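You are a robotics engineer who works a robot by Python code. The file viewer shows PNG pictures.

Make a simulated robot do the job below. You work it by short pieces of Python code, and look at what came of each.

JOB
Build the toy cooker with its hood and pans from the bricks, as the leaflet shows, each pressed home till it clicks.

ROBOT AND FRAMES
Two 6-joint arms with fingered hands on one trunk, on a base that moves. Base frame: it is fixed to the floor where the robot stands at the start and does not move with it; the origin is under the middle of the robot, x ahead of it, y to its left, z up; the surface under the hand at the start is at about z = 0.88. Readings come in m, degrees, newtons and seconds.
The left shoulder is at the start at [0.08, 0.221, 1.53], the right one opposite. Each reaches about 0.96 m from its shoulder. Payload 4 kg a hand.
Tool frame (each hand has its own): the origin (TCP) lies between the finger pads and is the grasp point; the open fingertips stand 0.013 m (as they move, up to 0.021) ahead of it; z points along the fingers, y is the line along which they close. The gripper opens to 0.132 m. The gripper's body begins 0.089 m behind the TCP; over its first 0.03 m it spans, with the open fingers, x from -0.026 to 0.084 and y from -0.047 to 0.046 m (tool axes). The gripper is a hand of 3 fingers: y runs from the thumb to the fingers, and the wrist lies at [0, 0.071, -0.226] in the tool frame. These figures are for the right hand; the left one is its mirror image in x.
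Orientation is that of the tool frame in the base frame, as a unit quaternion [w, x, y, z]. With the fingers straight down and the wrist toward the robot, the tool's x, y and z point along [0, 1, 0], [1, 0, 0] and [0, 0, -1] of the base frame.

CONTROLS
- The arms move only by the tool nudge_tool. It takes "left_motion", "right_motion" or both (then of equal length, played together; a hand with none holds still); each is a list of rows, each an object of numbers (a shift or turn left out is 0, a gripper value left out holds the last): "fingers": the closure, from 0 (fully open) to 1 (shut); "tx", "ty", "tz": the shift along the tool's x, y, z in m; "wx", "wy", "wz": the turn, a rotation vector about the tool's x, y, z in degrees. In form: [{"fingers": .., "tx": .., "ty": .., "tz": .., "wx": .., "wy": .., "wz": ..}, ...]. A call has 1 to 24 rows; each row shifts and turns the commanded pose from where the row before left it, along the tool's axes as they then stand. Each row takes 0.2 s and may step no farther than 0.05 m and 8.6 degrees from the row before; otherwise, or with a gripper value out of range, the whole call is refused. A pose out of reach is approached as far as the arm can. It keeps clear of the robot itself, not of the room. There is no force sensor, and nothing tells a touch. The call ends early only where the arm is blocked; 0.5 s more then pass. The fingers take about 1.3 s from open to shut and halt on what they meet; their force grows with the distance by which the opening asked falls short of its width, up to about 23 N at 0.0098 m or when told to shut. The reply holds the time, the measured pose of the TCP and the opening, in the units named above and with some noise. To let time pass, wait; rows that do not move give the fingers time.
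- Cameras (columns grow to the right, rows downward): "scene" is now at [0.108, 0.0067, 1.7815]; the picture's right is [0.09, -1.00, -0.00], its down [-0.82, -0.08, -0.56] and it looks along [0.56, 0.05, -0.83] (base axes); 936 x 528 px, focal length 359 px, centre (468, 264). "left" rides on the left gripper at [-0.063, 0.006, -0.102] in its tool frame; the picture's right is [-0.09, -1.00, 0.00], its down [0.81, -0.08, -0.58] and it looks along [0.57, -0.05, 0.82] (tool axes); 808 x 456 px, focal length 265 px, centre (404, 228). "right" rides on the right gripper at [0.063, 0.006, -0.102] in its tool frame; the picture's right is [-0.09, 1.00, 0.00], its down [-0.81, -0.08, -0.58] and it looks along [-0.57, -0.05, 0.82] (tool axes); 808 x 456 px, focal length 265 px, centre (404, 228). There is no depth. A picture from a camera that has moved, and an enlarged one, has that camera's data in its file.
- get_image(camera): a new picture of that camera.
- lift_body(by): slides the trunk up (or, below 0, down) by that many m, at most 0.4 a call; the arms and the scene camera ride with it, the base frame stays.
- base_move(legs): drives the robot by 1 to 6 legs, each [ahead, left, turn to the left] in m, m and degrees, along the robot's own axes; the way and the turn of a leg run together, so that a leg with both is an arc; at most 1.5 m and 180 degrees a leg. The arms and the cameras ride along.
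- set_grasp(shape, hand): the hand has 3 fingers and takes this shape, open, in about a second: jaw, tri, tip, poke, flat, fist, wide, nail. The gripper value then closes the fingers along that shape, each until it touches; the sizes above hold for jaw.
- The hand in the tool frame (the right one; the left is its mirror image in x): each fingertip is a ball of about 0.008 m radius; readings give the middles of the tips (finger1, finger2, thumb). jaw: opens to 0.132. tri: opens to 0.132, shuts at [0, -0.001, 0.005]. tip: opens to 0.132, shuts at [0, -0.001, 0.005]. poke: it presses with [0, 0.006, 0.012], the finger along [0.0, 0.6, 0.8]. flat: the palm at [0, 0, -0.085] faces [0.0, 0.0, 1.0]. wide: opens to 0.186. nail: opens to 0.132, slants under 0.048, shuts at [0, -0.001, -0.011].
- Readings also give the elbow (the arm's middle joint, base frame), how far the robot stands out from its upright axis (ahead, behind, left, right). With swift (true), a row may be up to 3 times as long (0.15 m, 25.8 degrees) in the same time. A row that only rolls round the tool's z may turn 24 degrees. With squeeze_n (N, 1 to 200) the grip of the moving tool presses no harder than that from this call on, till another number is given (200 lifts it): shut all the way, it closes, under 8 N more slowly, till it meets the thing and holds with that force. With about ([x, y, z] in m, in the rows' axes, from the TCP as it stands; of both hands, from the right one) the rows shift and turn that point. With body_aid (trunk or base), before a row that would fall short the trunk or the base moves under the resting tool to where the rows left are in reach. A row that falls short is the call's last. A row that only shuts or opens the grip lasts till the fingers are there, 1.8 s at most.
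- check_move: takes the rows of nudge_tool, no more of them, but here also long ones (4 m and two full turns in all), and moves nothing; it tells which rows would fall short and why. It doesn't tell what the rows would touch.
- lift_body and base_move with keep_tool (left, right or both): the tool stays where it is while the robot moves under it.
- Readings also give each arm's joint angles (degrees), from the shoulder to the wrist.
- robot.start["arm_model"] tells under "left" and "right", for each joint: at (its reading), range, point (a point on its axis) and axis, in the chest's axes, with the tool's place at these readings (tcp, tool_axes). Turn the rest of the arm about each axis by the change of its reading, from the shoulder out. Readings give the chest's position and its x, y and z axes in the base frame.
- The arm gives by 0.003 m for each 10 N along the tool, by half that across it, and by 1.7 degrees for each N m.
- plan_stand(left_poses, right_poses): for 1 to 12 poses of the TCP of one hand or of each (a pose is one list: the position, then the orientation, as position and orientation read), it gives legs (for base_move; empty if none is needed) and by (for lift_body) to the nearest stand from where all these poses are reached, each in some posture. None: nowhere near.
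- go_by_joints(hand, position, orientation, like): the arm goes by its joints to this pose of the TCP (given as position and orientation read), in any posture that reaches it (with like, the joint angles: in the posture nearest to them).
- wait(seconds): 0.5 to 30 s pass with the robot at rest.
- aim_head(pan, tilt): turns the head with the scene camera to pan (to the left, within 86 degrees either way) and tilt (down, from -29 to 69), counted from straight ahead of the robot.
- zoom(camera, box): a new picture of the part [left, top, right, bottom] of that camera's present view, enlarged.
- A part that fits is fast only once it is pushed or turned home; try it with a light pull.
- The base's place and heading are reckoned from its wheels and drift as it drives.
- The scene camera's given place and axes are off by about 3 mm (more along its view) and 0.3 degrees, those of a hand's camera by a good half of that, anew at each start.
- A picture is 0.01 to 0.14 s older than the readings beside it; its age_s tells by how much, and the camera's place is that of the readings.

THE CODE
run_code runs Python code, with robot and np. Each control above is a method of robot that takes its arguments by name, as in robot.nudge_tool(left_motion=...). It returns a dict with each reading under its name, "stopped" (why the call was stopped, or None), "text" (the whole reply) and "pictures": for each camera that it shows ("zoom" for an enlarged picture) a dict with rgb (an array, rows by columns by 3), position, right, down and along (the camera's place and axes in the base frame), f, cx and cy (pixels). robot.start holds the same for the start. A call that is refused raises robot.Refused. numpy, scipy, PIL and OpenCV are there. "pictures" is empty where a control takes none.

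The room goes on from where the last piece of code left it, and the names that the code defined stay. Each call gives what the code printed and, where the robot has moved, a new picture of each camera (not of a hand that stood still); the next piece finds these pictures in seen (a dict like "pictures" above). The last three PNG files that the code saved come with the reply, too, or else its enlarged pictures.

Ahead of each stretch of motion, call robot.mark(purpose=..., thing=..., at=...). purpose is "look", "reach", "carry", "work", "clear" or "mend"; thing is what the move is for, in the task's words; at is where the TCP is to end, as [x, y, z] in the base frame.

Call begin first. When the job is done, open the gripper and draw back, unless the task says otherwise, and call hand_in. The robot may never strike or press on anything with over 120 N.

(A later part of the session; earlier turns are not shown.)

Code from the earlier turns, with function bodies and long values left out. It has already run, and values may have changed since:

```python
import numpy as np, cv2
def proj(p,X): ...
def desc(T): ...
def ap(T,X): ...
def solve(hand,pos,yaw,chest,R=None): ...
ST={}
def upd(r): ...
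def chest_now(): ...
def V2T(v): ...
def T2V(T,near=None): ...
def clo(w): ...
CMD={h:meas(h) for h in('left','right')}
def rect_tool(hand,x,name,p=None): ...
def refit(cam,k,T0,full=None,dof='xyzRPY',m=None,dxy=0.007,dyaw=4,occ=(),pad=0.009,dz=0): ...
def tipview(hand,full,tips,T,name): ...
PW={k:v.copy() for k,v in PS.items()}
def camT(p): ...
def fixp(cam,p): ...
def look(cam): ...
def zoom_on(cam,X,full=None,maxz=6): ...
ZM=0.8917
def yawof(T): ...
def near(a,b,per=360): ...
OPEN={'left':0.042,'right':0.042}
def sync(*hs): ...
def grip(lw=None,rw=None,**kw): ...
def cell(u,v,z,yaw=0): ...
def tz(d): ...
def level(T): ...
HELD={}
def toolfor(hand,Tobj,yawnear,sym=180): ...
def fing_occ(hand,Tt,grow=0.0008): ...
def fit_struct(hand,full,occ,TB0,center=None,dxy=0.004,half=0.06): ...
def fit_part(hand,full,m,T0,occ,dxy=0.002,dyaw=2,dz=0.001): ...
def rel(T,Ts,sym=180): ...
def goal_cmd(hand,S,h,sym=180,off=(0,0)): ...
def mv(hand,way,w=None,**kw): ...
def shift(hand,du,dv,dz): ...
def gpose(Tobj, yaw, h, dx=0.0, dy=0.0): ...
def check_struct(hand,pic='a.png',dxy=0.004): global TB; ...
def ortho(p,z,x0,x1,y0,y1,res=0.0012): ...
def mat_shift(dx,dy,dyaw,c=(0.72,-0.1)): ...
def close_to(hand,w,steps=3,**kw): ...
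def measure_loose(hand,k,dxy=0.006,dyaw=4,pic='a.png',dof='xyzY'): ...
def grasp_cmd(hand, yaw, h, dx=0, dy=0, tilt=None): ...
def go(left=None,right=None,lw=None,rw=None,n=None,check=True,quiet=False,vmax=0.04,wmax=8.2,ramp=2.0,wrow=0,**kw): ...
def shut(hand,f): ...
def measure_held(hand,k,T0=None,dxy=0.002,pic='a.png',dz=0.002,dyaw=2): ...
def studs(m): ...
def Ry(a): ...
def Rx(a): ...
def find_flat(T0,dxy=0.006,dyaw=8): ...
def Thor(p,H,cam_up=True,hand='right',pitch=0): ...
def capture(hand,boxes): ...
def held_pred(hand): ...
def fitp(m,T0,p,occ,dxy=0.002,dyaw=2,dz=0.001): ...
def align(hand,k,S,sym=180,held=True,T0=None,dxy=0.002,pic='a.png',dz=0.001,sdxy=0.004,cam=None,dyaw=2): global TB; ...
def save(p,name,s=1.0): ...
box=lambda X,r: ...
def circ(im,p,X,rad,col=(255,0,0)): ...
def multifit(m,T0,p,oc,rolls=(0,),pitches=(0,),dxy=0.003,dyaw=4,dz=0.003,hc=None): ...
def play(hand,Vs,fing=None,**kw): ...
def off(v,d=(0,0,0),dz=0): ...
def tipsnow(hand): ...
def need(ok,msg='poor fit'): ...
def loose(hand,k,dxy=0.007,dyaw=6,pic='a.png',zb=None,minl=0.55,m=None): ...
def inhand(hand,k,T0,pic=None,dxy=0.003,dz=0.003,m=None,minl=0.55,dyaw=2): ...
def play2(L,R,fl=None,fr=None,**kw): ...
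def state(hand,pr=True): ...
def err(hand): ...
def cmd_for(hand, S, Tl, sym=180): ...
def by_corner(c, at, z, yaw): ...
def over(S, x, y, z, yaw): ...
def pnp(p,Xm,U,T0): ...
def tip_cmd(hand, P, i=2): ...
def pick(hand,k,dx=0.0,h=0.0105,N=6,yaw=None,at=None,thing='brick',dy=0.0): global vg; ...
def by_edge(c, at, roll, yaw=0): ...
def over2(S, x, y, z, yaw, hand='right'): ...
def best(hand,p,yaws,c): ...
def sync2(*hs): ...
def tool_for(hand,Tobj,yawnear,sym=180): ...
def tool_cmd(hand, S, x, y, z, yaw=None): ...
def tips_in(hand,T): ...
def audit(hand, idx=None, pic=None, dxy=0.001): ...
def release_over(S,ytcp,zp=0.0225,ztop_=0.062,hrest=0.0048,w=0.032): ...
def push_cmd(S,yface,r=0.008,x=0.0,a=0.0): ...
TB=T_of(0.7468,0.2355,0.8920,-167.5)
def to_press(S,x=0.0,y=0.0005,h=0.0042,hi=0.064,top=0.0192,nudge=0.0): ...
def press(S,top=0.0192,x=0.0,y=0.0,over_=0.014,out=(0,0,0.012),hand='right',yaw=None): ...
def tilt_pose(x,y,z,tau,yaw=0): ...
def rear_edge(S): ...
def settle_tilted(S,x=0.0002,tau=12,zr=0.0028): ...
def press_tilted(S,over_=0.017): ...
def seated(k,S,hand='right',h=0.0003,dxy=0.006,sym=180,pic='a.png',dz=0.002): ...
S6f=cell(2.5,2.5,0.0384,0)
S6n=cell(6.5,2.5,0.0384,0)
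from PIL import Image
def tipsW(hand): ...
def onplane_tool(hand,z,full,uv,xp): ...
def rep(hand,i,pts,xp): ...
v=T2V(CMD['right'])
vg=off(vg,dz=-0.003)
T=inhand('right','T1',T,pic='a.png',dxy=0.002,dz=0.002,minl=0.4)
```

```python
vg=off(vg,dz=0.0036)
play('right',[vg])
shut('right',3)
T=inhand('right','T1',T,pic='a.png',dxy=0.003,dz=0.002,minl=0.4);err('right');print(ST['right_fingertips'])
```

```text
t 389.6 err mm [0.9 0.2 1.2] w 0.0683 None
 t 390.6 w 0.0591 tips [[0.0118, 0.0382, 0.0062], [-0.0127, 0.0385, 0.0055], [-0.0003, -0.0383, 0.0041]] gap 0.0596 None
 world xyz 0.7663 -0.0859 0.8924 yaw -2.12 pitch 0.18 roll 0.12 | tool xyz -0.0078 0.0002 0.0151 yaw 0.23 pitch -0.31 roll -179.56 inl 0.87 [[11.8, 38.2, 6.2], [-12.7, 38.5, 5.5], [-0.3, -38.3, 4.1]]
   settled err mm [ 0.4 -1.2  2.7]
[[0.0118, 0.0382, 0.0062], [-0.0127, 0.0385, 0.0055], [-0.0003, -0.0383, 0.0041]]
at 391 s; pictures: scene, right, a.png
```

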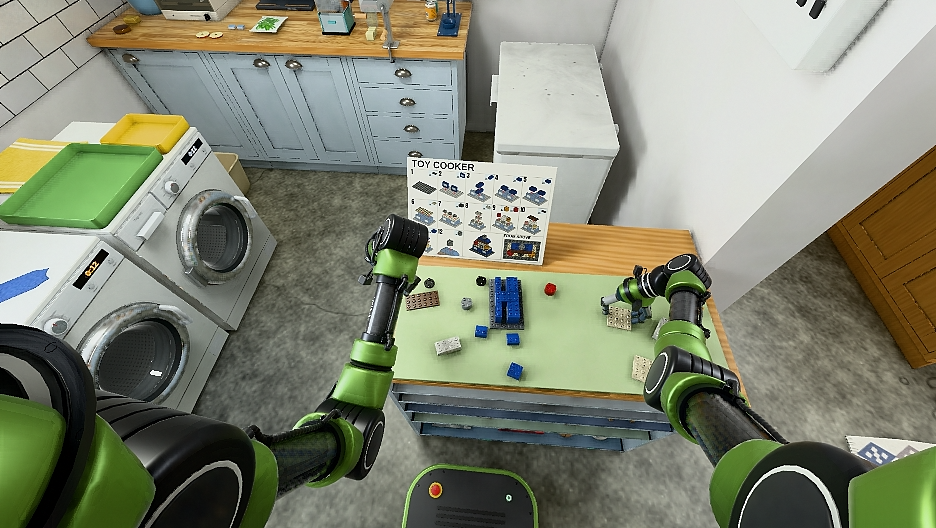

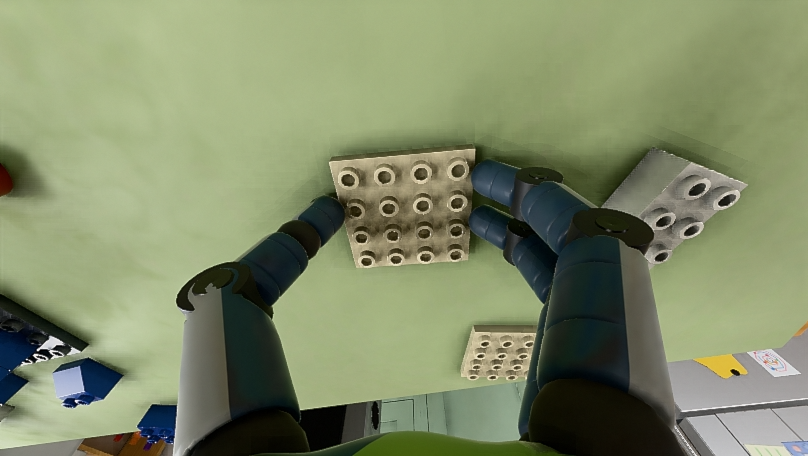

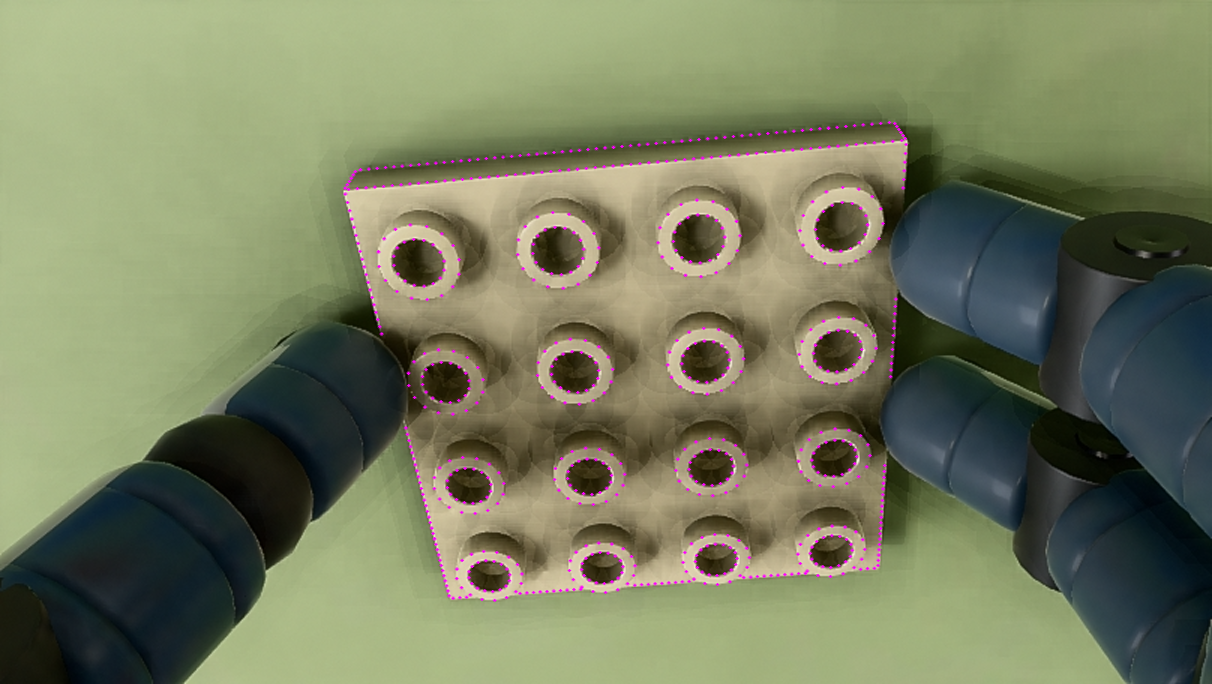

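```python
def about(T,p,R4):
    P=np.eye(4);P[:3,3]=p;return T@P@R4@np.linalg.inv(P)
print(Rx(10))
Tn=about(CMD['right'],[0,0.038,0.006],Rx(-1.6))
vg=T2V(Tn,-92)
play('right',[vg])
T=inhand('right','T1',T,pic='b.png',dxy=0.003,dz=0.002,minl=0.4);err('right')
def angles(hand,hw=0.0318,ht=0.0064):
    H=HELD[hand];P=ap(np.linalg.inv(H),np.array(ST[hand+'_fingertips']))
    print('   tips in part frame mm',(P*1000).round(1).tolist())
angles('right')
```

```text
[[ 1.          0.          0.          0.        ]
 [ 0.          0.98480775 -0.17364818  0.        ]
 [ 0.          0.17364818  0.98480775  0.        ]
 [ 0.          0.          0.          1.        ]]
 t 391.3 err mm [ 1.3 -0.1  4.2] w 0.0576 None
 world xyz 0.7658 -0.0851 0.8915 yaw -2.10 pitch 0.23 roll 0.01 | tool xyz -0.0079 0.0011 0.0156 yaw 0.29 pitch -0.34 roll -178.53 inl 0.86 [[11.5, 38.2, 4.5], [-12.3, 38.2, 4.7], [-0.4, -36.6, 3.6]]
   settled err mm [-0.   0.5  3.4]
   tips in part frame mm [[19.5, -36.7, 12.1], [-4.3, -36.9, 11.8], [7.2, 38.0, 11.0]]
at 391 s; pictures: scene, b.png
```

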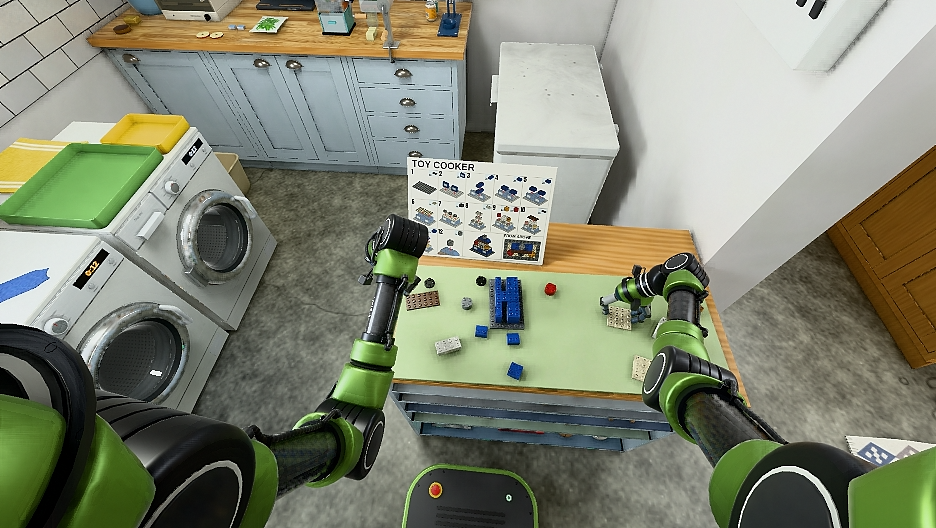

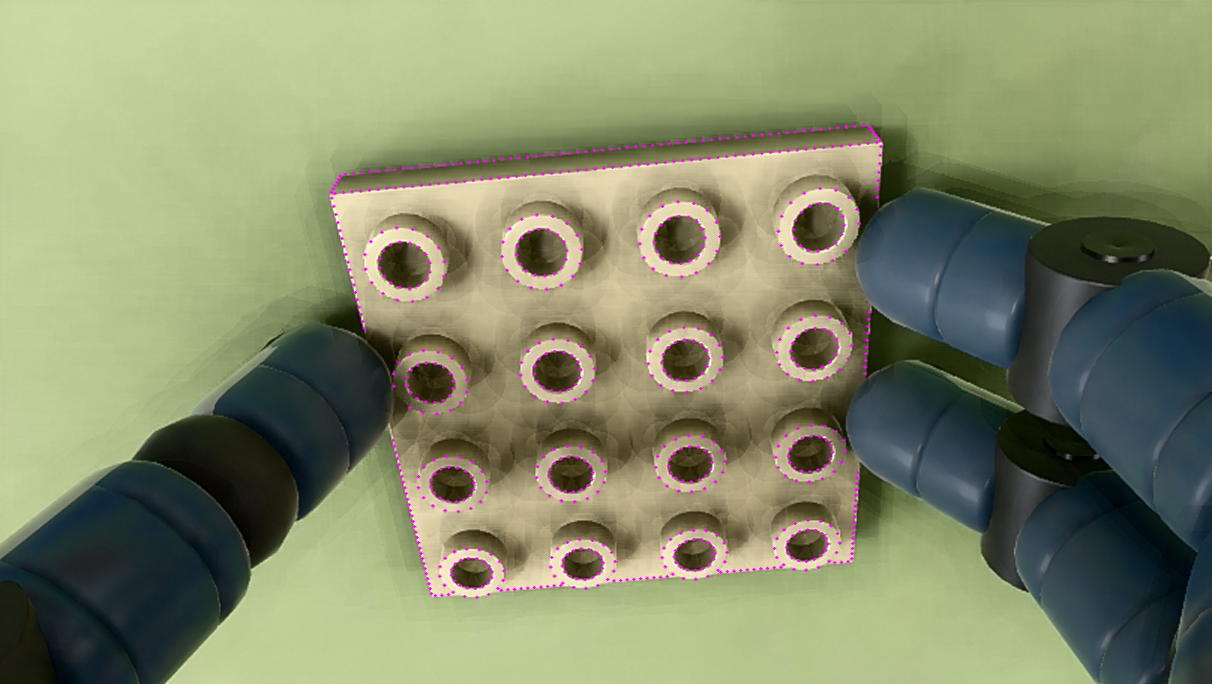

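```python
robot.mark(purpose='carry',thing='tan 4x4 plate',at=[0.774,-0.086,0.915])
play('right',[off(vg,dz=0.0015),off(vg,dz=0.003),off(vg,dz=0.0045)])
T=inhand('right','T1',T,pic='b.png',dxy=0.003,dz=0.003,minl=0.4);err('right');angles('right')
play('right',[off(vg,dz=0.0055),off(vg,dz=0.0065)])
T=inhand('right','T1',T,pic='a.png',dxy=0.003,dz=0.003,minl=0.4);err('right');angles('right')
```

```text
t 392.4 err mm [ 0.1  0.2 -1.1] w 0.0566 None
 world xyz 0.7660 -0.0842 0.8908 yaw -2.10 pitch 0.24 roll 0.12 | tool xyz -0.0077 0.0014 0.0163 yaw 0.21 pitch -0.14 roll -178.19 inl 0.88 [[11.5, 38.2, 4.5], [-12.2, 36.9, 4.7], [0.6, -36.2, 4.6]]
   settled err mm [ 0.1  1.9 -1.2]
   tips in part frame mm [[19.3, -36.3, 13.0], [-4.4, -35.1, 12.7], [8.2, 38.0, 10.5]]
 t 393.2 err mm [ 0.1 -0.3 -0.9] w 0.0536 None
 world xyz 0.7645 -0.0860 0.8909 yaw -2.41 pitch 0.25 roll -0.01 | tool xyz -0.0077 0.0013 0.0186 yaw 0.49 pitch -0.22 roll -178.17 inl 0.89 [[11.9, 35.1, 4.9], [-12.6, 34.7, 5.0], [0.1, -33.8, 2.6]]
   settled err mm [-1.5  0.1 -0.6]
   tips in part frame mm [[19.8, -33.1, 14.9], [-4.7, -33.0, 14.7], [7.4, 35.7, 14.9]]
at 393 s; pictures: scene, right, b.png, a.png
```

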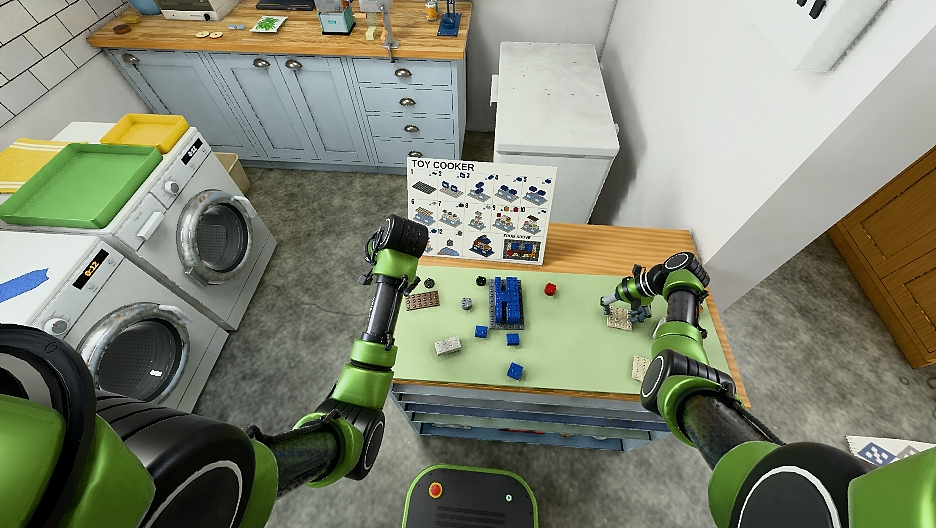

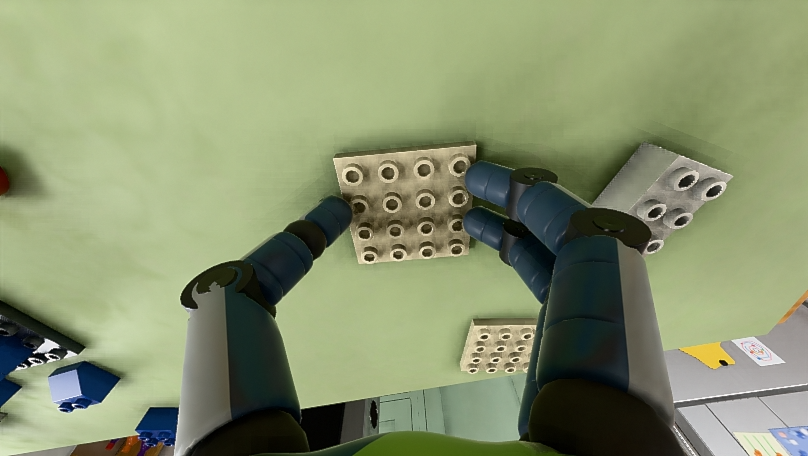

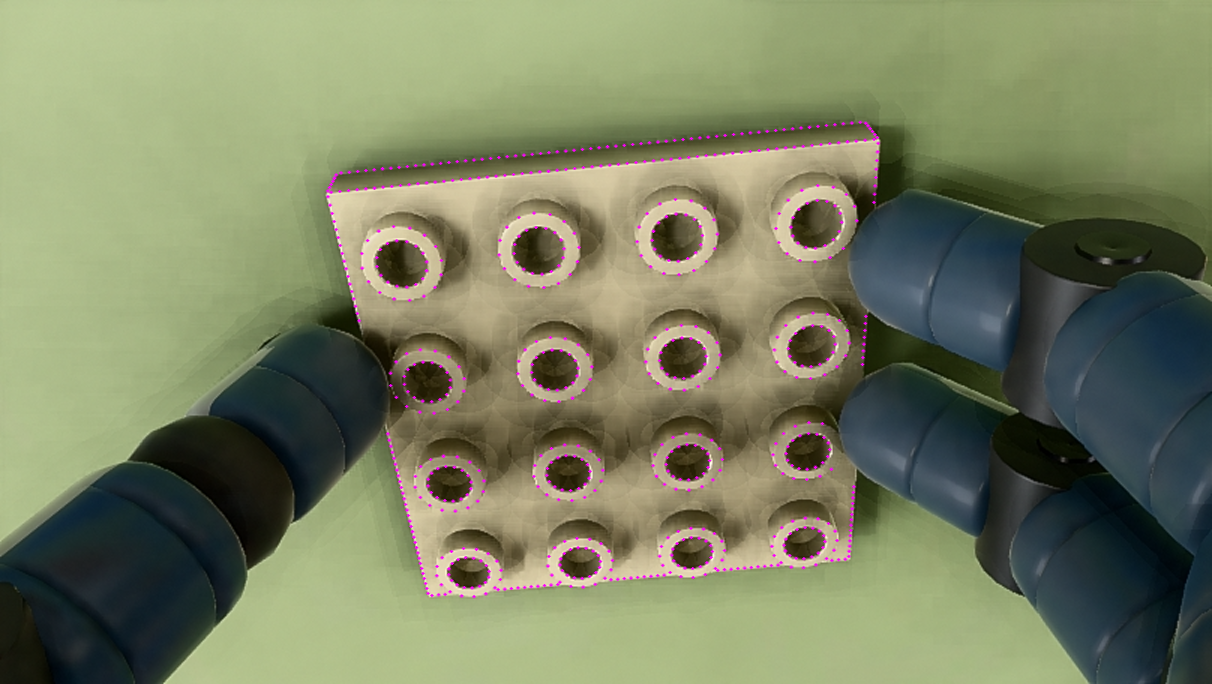

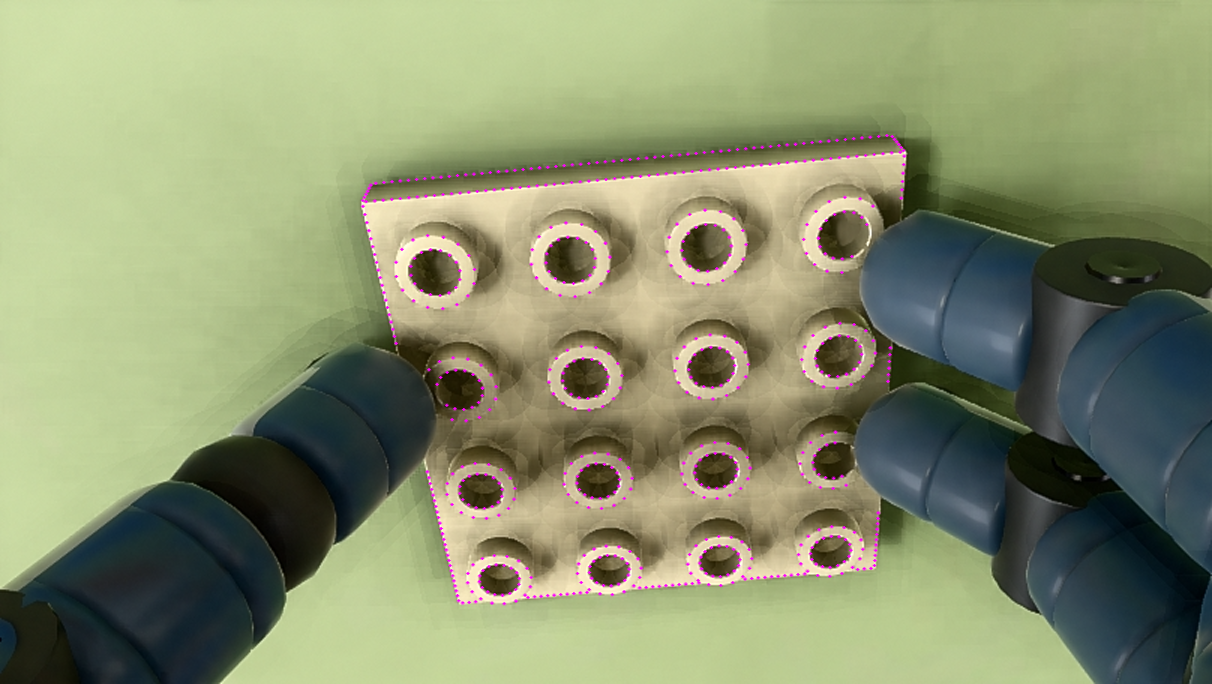

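```python
_fing_occ_jaw=fing_occ
def fing_occ(hand,Tt,grow=0.0008):
    if ST[hand+'_shape']!='nail' or ST[hand+'_grip_width']>0.058: return _fing_occ_jaw(hand,Tt,grow)
    oc=[]
    for i,t in enumerate(ST[hand+'_fingertips']):
        x,y,z=t
        if i<2: P=[t,(x,y+0.020,z-0.010),(x,0.5*y+0.045,-0.052),(x,0.028,-0.095)];r0=0.008
        else: P=[t,(x,y-0.013,z-0.016),(x,0.5*y-0.045,-0.055),(x,-0.028,-0.095)];r0=0.009
        P=ap(Tt,np.array(P))
        for j,rr in enumerate((r0+grow+0.0005,0.012,0.0135)): oc.append(('cap',P[j],P[j+1],rr))
    return oc
PW['T1']=T
yw=yawof(T)-135
vh=gpose(T,yw,0,dx=0,dy=0.0083);vh[2]=ZM+0.018
print(vh,solve('right',vh[:3],yw,chest_now()))
robot.mark(purpose='mend',thing='tan 4x4 plate',at=[float(x) for x in vh[:3]])
v=T2V(CMD['right']);v[4:]=0;v[2]=ZM+0.042
mv('right',[v],w=0.07)
upd(robot.set_grasp(shape='nail',hand='right'));OPEN['right']=0.132
mv('right',[off(vh,dz=0.016),vh],w=0.034,squeeze_n=200)
T=loose('right','T1',dxy=0.004,dyaw=4,minl=0.3);err('right');print(ST['right_fingertips'],ST['right_grip_width'])
```

```text
[   0.75837074   -0.09165677    0.9097     -137.4106364     0.            0.        ] (array([ 24.36336559,  16.71327434,  66.19025548,  37.64285948, -65.99869666, 109.03417997]), np.float64(35.83317883357025))
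 t 394.0 right 1 rows; meas [  0.7752  -0.0823   0.935  -91.7187   0.       0.    ] err mm [1.4 2.2 1.3] w 0.0664 chest z 1.5614
 t 396.9 right 7 rows; meas [   0.7591   -0.0929    0.9076 -137.541     0.1848    0.4196] err mm [ 0.7 -1.2 -2.1] w 0.0328 chest z 1.5614
  T1 xyz 0.7645 -0.0855 0.8912 yaw -2.20 pitch 0.25 roll -0.01 | tool xyz -0.0002 -0.0097 0.0168 yaw -45.42 pitch 0.11 roll 179.69 inl 0.90
   settled err mm [-0.7 -0.6 -1.7]
[[0.0122, 0.0242, -0.0105], [-0.0122, 0.0235, -0.011], [0.0003, -0.0242, -0.0132]] 0.0328
at 397 s; pictures: scene, right, a.png
```

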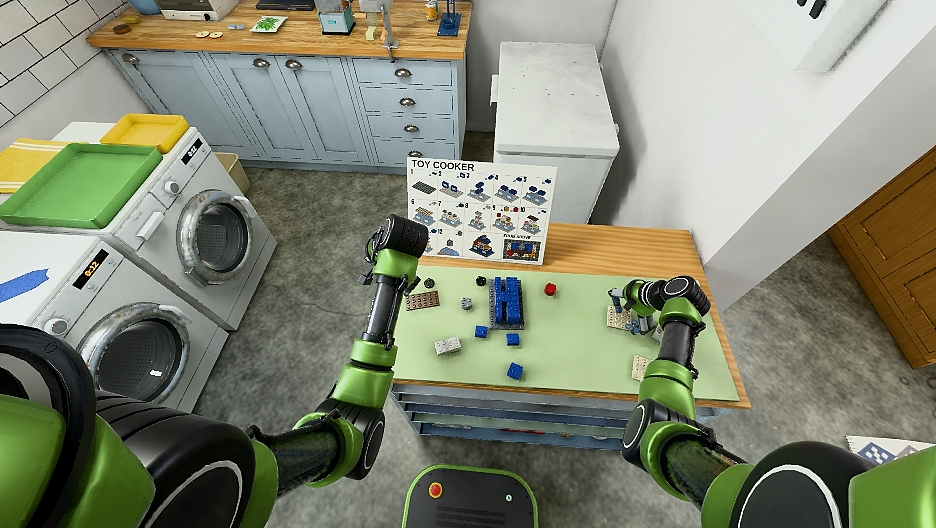

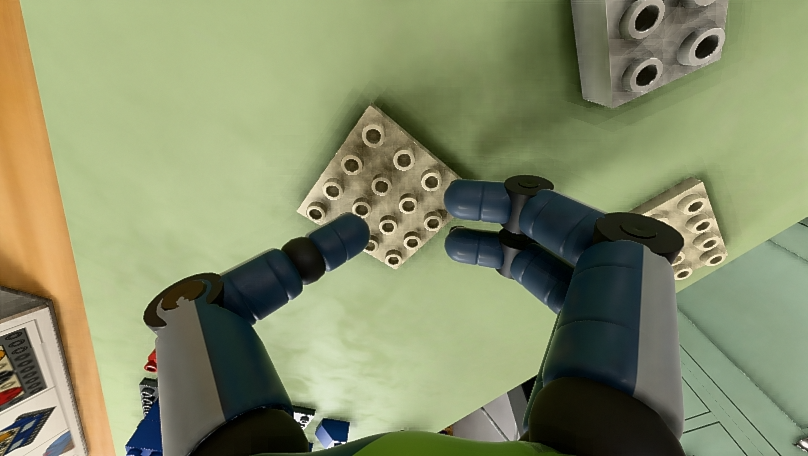

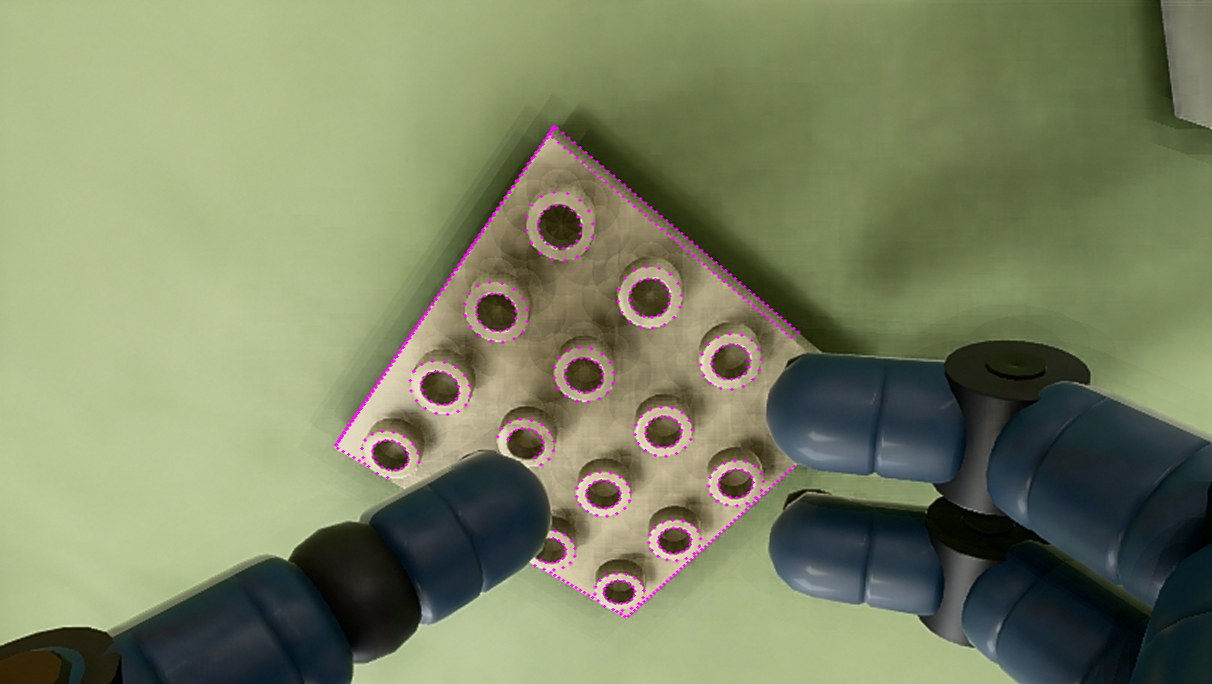

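```python
full,_=capture('right',[]);P=tipsW('right');cube=np.array([[a,b,c] for a in(-1,1) for b in (-1,1) for c in (-1,1)])
ZN=[zoom_on('right',P[i]+cube*0.008,full) for i in range(3)]
ims=[np.clip((z['rgb']/255.)**0.6*255,0,255).astype('uint8') for z in ZN]
Image.fromarray(np.vstack([np.hstack(ims[:2]),np.hstack([ims[2],ims[2]*0])])).save('a.png')
for i,z in enumerate(ZN): print(z['f'],proj(z,P[i:i+1]),z['rgb'].shape)
```

```text
1569.9 [[389.84811803 225.96847649]] (456, 808, 3)
1569.9 [[391.38208288 230.65610662]] (456, 808, 3)
1569.9 [[414.63068947 225.31164205]] (456, 808, 3)
at 397 s; pictures: a.png
```

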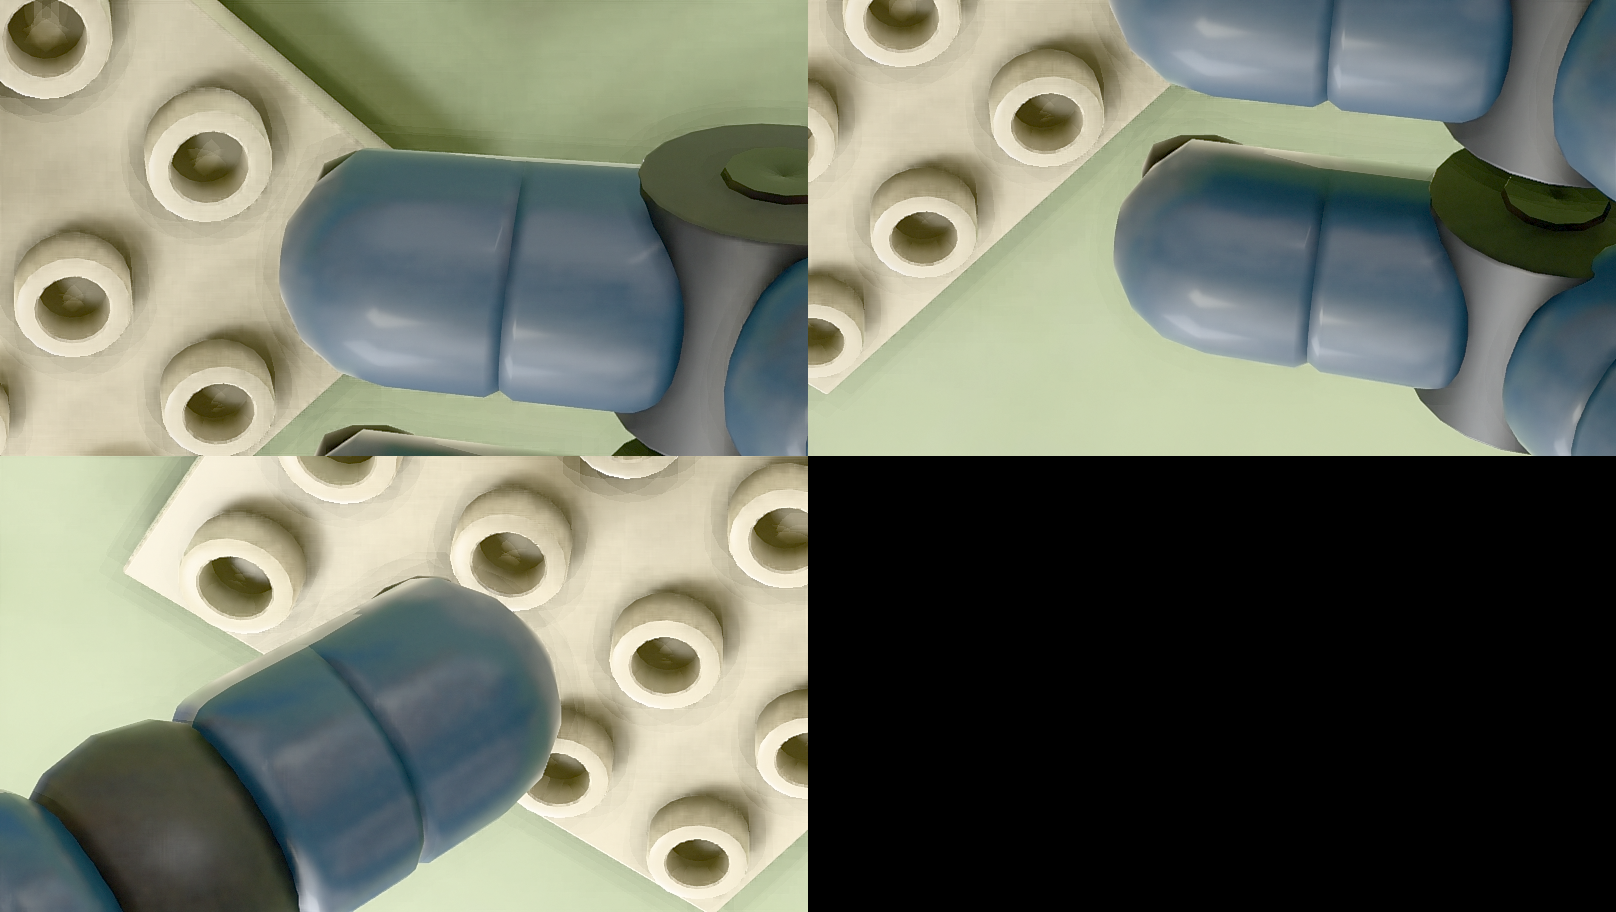

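```python
vg=grasp_cmd('right',yawof(T)-135,0.0067-0.005,dx=0.0,dy=0.0084)
robot.mark(purpose='reach',thing='tan 4x4 plate',at=[float(x) for x in vg[:3]])
play('right',[off(vg,dz=0.008),off(vg,dz=0.005),off(vg,dz=0.002),vg],fing=[clo(0.040),None,None,None]);OPEN['right']=0.040
T=inhand('right','T1',T,pic='a.png',dxy=0.002,dz=0.002,minl=0.3);err('right')
def tipsrel(hand):
    H=HELD[hand];t=np.array(ST[hand+'_fingertips'])-H[:3,3];t[:,2]*=-1;print('   tips from part origin, tool axes, height mm',(t*1000).round(1).tolist())
tipsrel('right')
```

```text
t 398.1 err mm [ 0.3 -0.  -0.2] w 0.0396 None
 world xyz 0.7655 -0.0846 0.8914 yaw -1.82 pitch 0.24 roll 0.11 | tool xyz 0.0007 -0.0082 0.0079 yaw -45.29 pitch -0.56 roll -179.71 inl 0.90 [[12.5, 27.4, -10.9], [-12.0, 28.2, -10.8], [-0.3, -29.3, -12.2]]
   settled err mm [-0.2  1.1 -0.3]
   tips from part origin, tool axes, height mm [[11.8, 35.6, 18.8], [-12.7, 36.4, 18.7], [-1.0, -21.1, 20.1]]
at 398 s; pictures: scene, right, a.png
```

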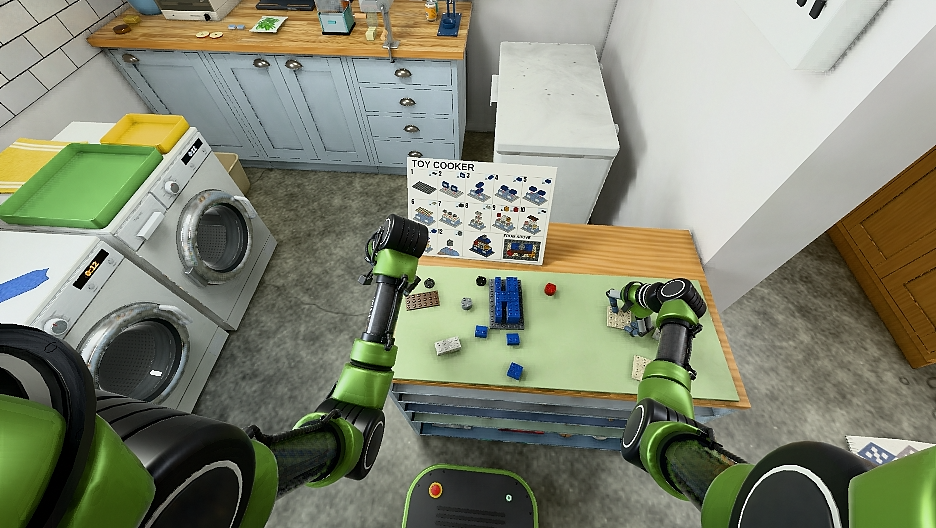

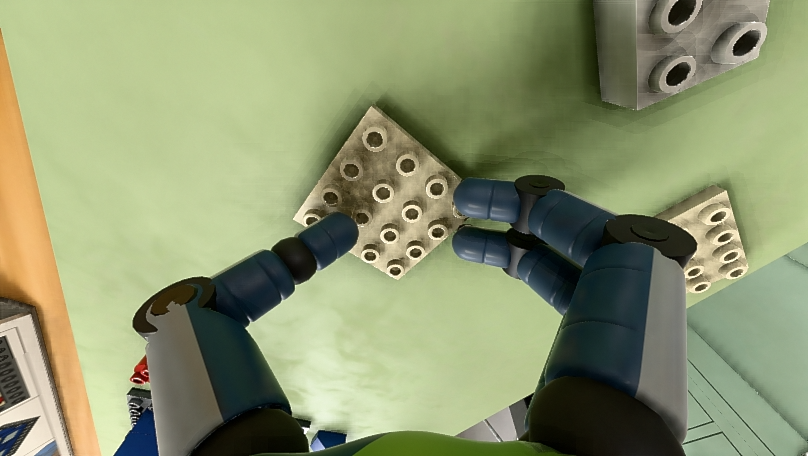

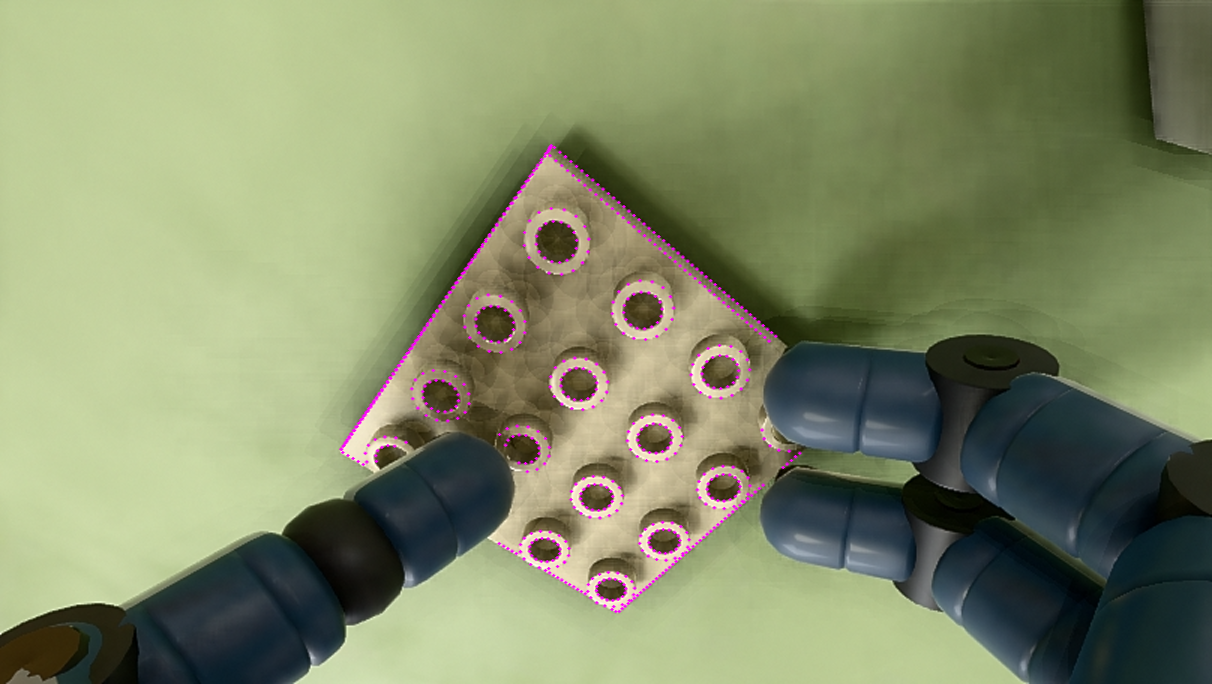

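```python
vg=off(vg,dz=-0.0014)
play('right',[vg])
shut('right',5)
T=inhand('right','T1',T,pic='a.png',dxy=0.003,dz=0.002,minl=0.3);err('right');tipsrel('right')
```

```text
t 398.7 err mm [-0.1  0.7  1. ] w 0.0396 None
 t 399.7 w 0.0326 tips [[0.0118, 0.0244, -0.0115], [-0.012, 0.0238, -0.0105], [-0.0005, -0.0249, -0.0131]] gap 0.0320 None
 world xyz 0.7648 -0.0845 0.8912 yaw -1.15 pitch 0.20 roll 0.28 | tool xyz 0.0010 -0.0076 0.0069 yaw -45.99 pitch -0.52 roll -179.63 inl 0.92 [[11.8, 24.4, -11.5], [-12.0, 23.8, -10.5], [-0.5, -24.9, -13.1]]
   settled err mm [-0.7  1.8 -0.1]
   tips from part origin, tool axes, height mm [[10.8, 32.0, 18.4], [-13.0, 31.4, 17.4], [-1.5, -17.3, 20.0]]
at 400 s; pictures: scene, right, a.png
```

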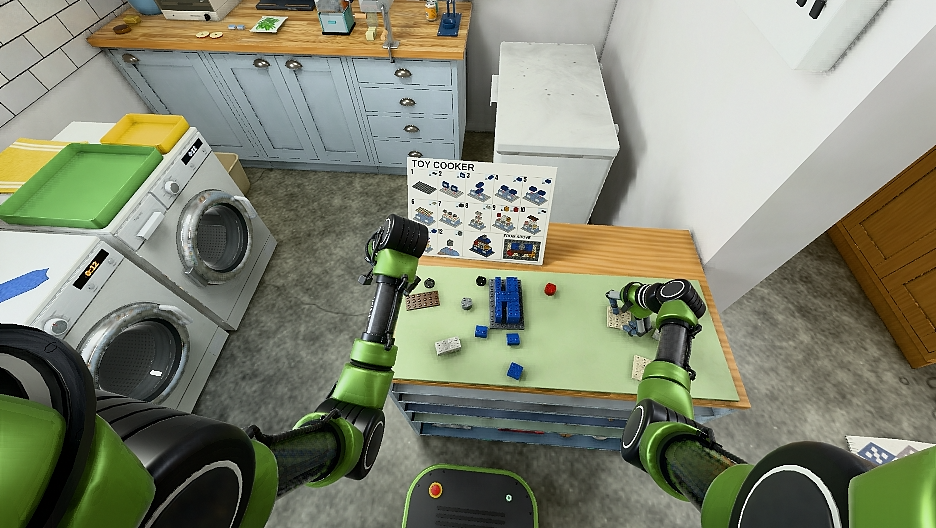

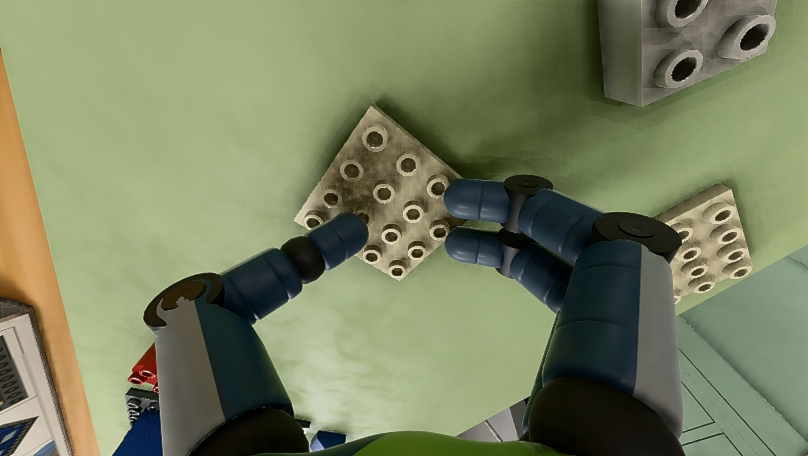

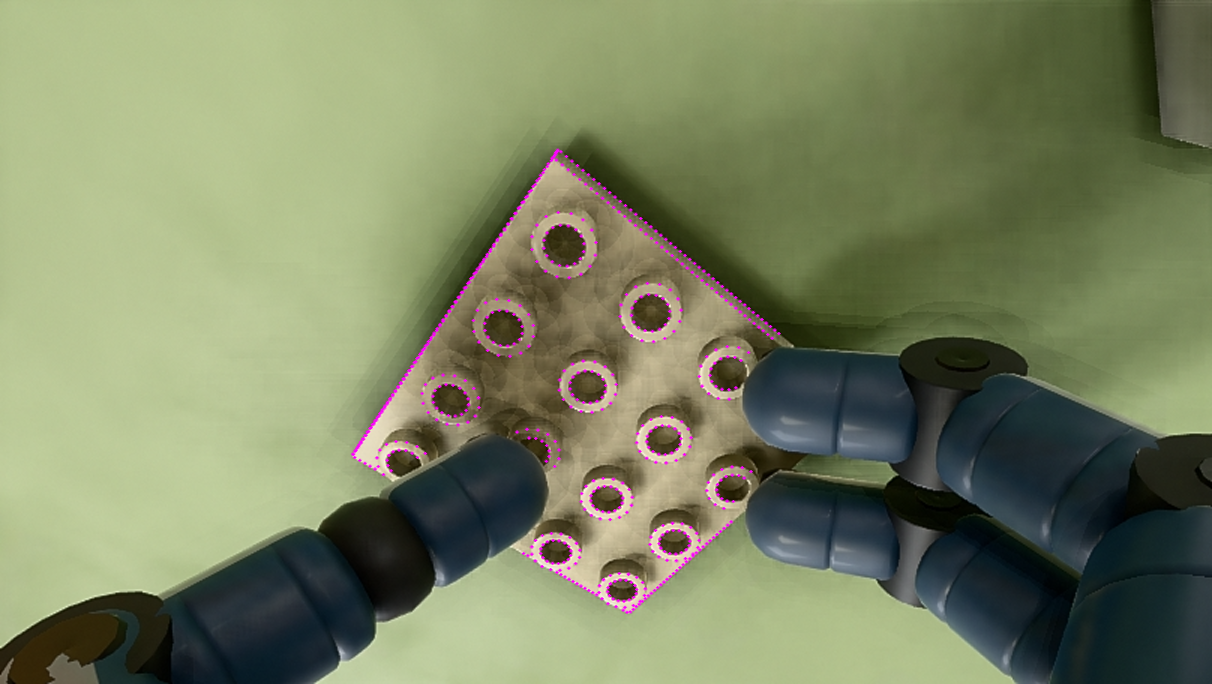

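```python
robot.mark(purpose='carry',thing='tan 4x4 plate',at=[float(x) for x in ap(TB@S6f,np.array([[0,0,0.012]]))[0]])
play('right',[off(vg,dz=0.002),off(vg,dz=0.005),off(vg,dz=0.009)])
T=inhand('right','T1',tz(0.006)@T,pic='a.png',dxy=0.003,dz=0.006,minl=0.3);err('right');tipsrel('right')
```

```text
t 400.7 err mm [-2.   0.5  0.4] w 0.0326 None
 world xyz 0.7644 -0.0875 0.8998 yaw -1.10 pitch 0.03 roll -0.38 | tool xyz 0.0012 -0.0077 0.0070 yaw -45.94 pitch -0.38 roll 179.77 inl 0.88 [[11.8, 24.4, -11.5], [-12.0, 23.8, -10.5], [-0.5, -24.9, -13.1]]
   settled err mm [-1.2 -1.1 -0.5]
   tips from part origin, tool axes, height mm [[10.6, 32.1, 18.5], [-13.2, 31.5, 17.5], [-1.7, -17.2, 20.1]]
at 401 s; pictures: scene, right, a.png
```

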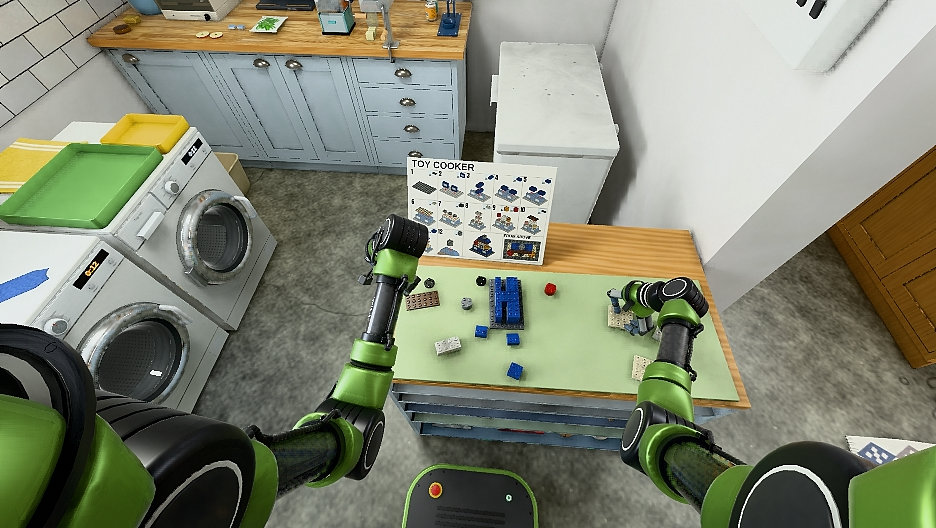

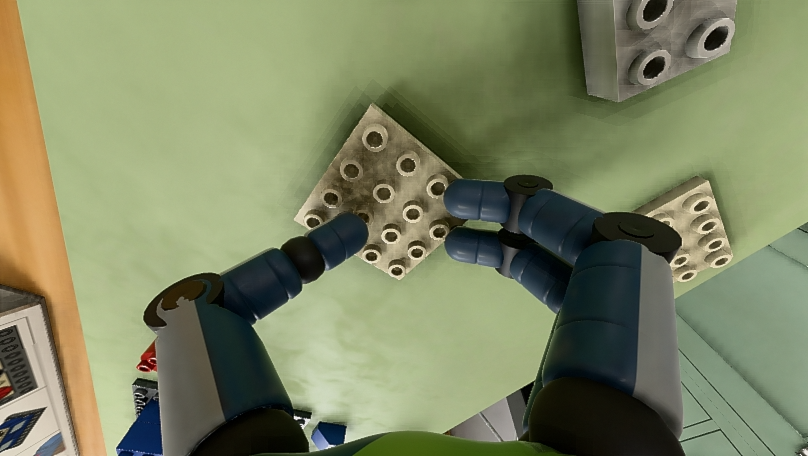

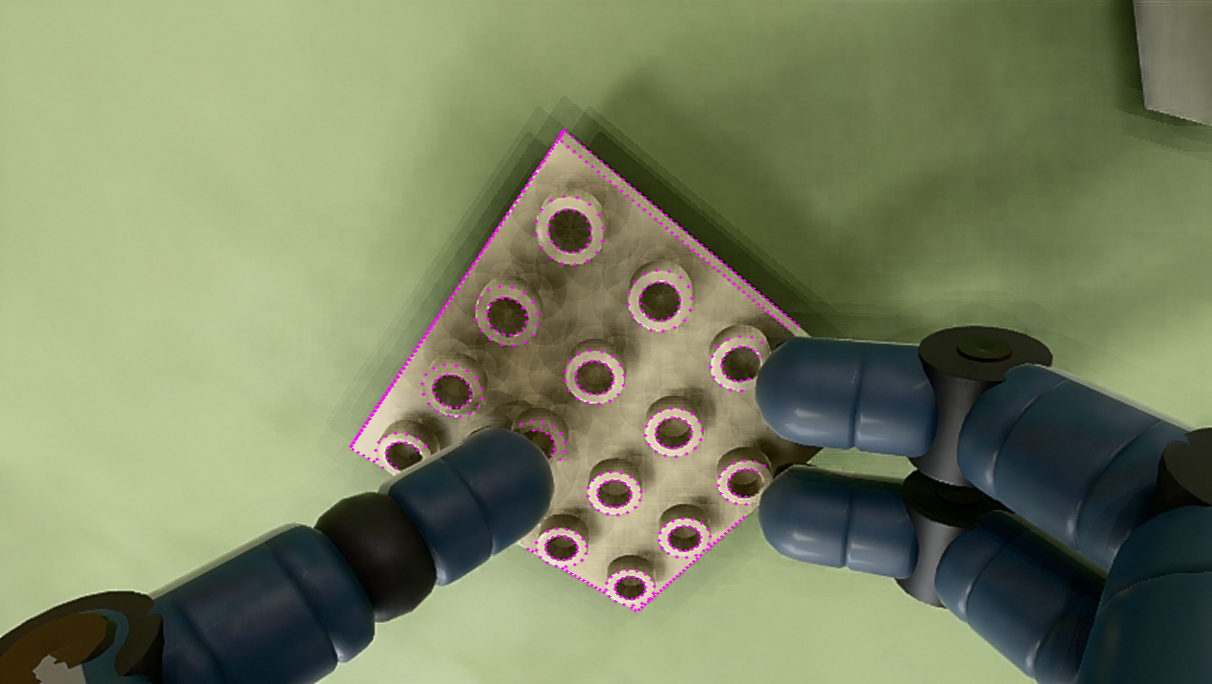

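```python
for nm,S in (('f',S6f),('n',S6n)):
    v=toolfor('right',TB@S@tz(0.012),-125,sym=90);print(nm,S[:3,3],v.round(4),solve('right',v[:3],v[3],chest_now()))
print(desc(TB))
```

```text
f [-0.032  0.     0.044] [   0.7733    0.2325    0.9554 -125.6416    0.1388   -0.3521] (array([-12.71308771,  21.13019028,  67.51843265,  26.14091474, -57.2722126 , 136.82707152]), np.float64(35.1729284815911))
n [0.032 0.    0.044] [   0.7104    0.2211    0.9554 -125.6416    0.1388   -0.3521] (array([-13.98076298,  10.39030857,  82.63549106,  24.31059877, -60.6927516 , 140.34088132]), np.float64(31.659118678586253))
xyz 0.7474 0.2322 0.8925 yaw -169.71 pitch -0.01 roll 0.16
at 401 s; pictures: none, as the robot has not moved
```

```python
vh=toolfor('right',TB@S6f@tz(0.012),-125,sym=90)
v0=T2V(CMD['right'])
w1=v0*0.8+vh*0.2;w1[2]=0.955
w2=v0*0.25+vh*0.75;w2[2]=0.972
mv('right',[w1,w2,vh])
align('right','T1',S6f,sym=90,dxy=0.002,sdxy=0.004);err('right')
```

```text
t 404.0 right 10 rows; meas [   0.7719    0.2317    0.9579 -125.6378    0.3663   -0.3585] err mm [-1.4 -0.8  2.5] w 0.0326 chest z 1.5606
 in-hand change [ 0.18 -0.11 -0.03 -0.27 -0.28 -0.1 ]
 struct xyz 0.7478 0.2316 0.8927 yaw -169.67 pitch -0.17 roll 0.16 inl 0.65 n 1693 | part inl 0.85 n 538
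 part vs slot: mm [ 2.71  0.8  14.24] deg [ 0.04  0.53 -0.29] | tool [   0.7712    0.2308    0.9577 -125.7948    0.3781   -0.4068]
   settled err mm [-2.1 -1.7  2.3]
at 404 s; pictures: scene, right, a.png
```

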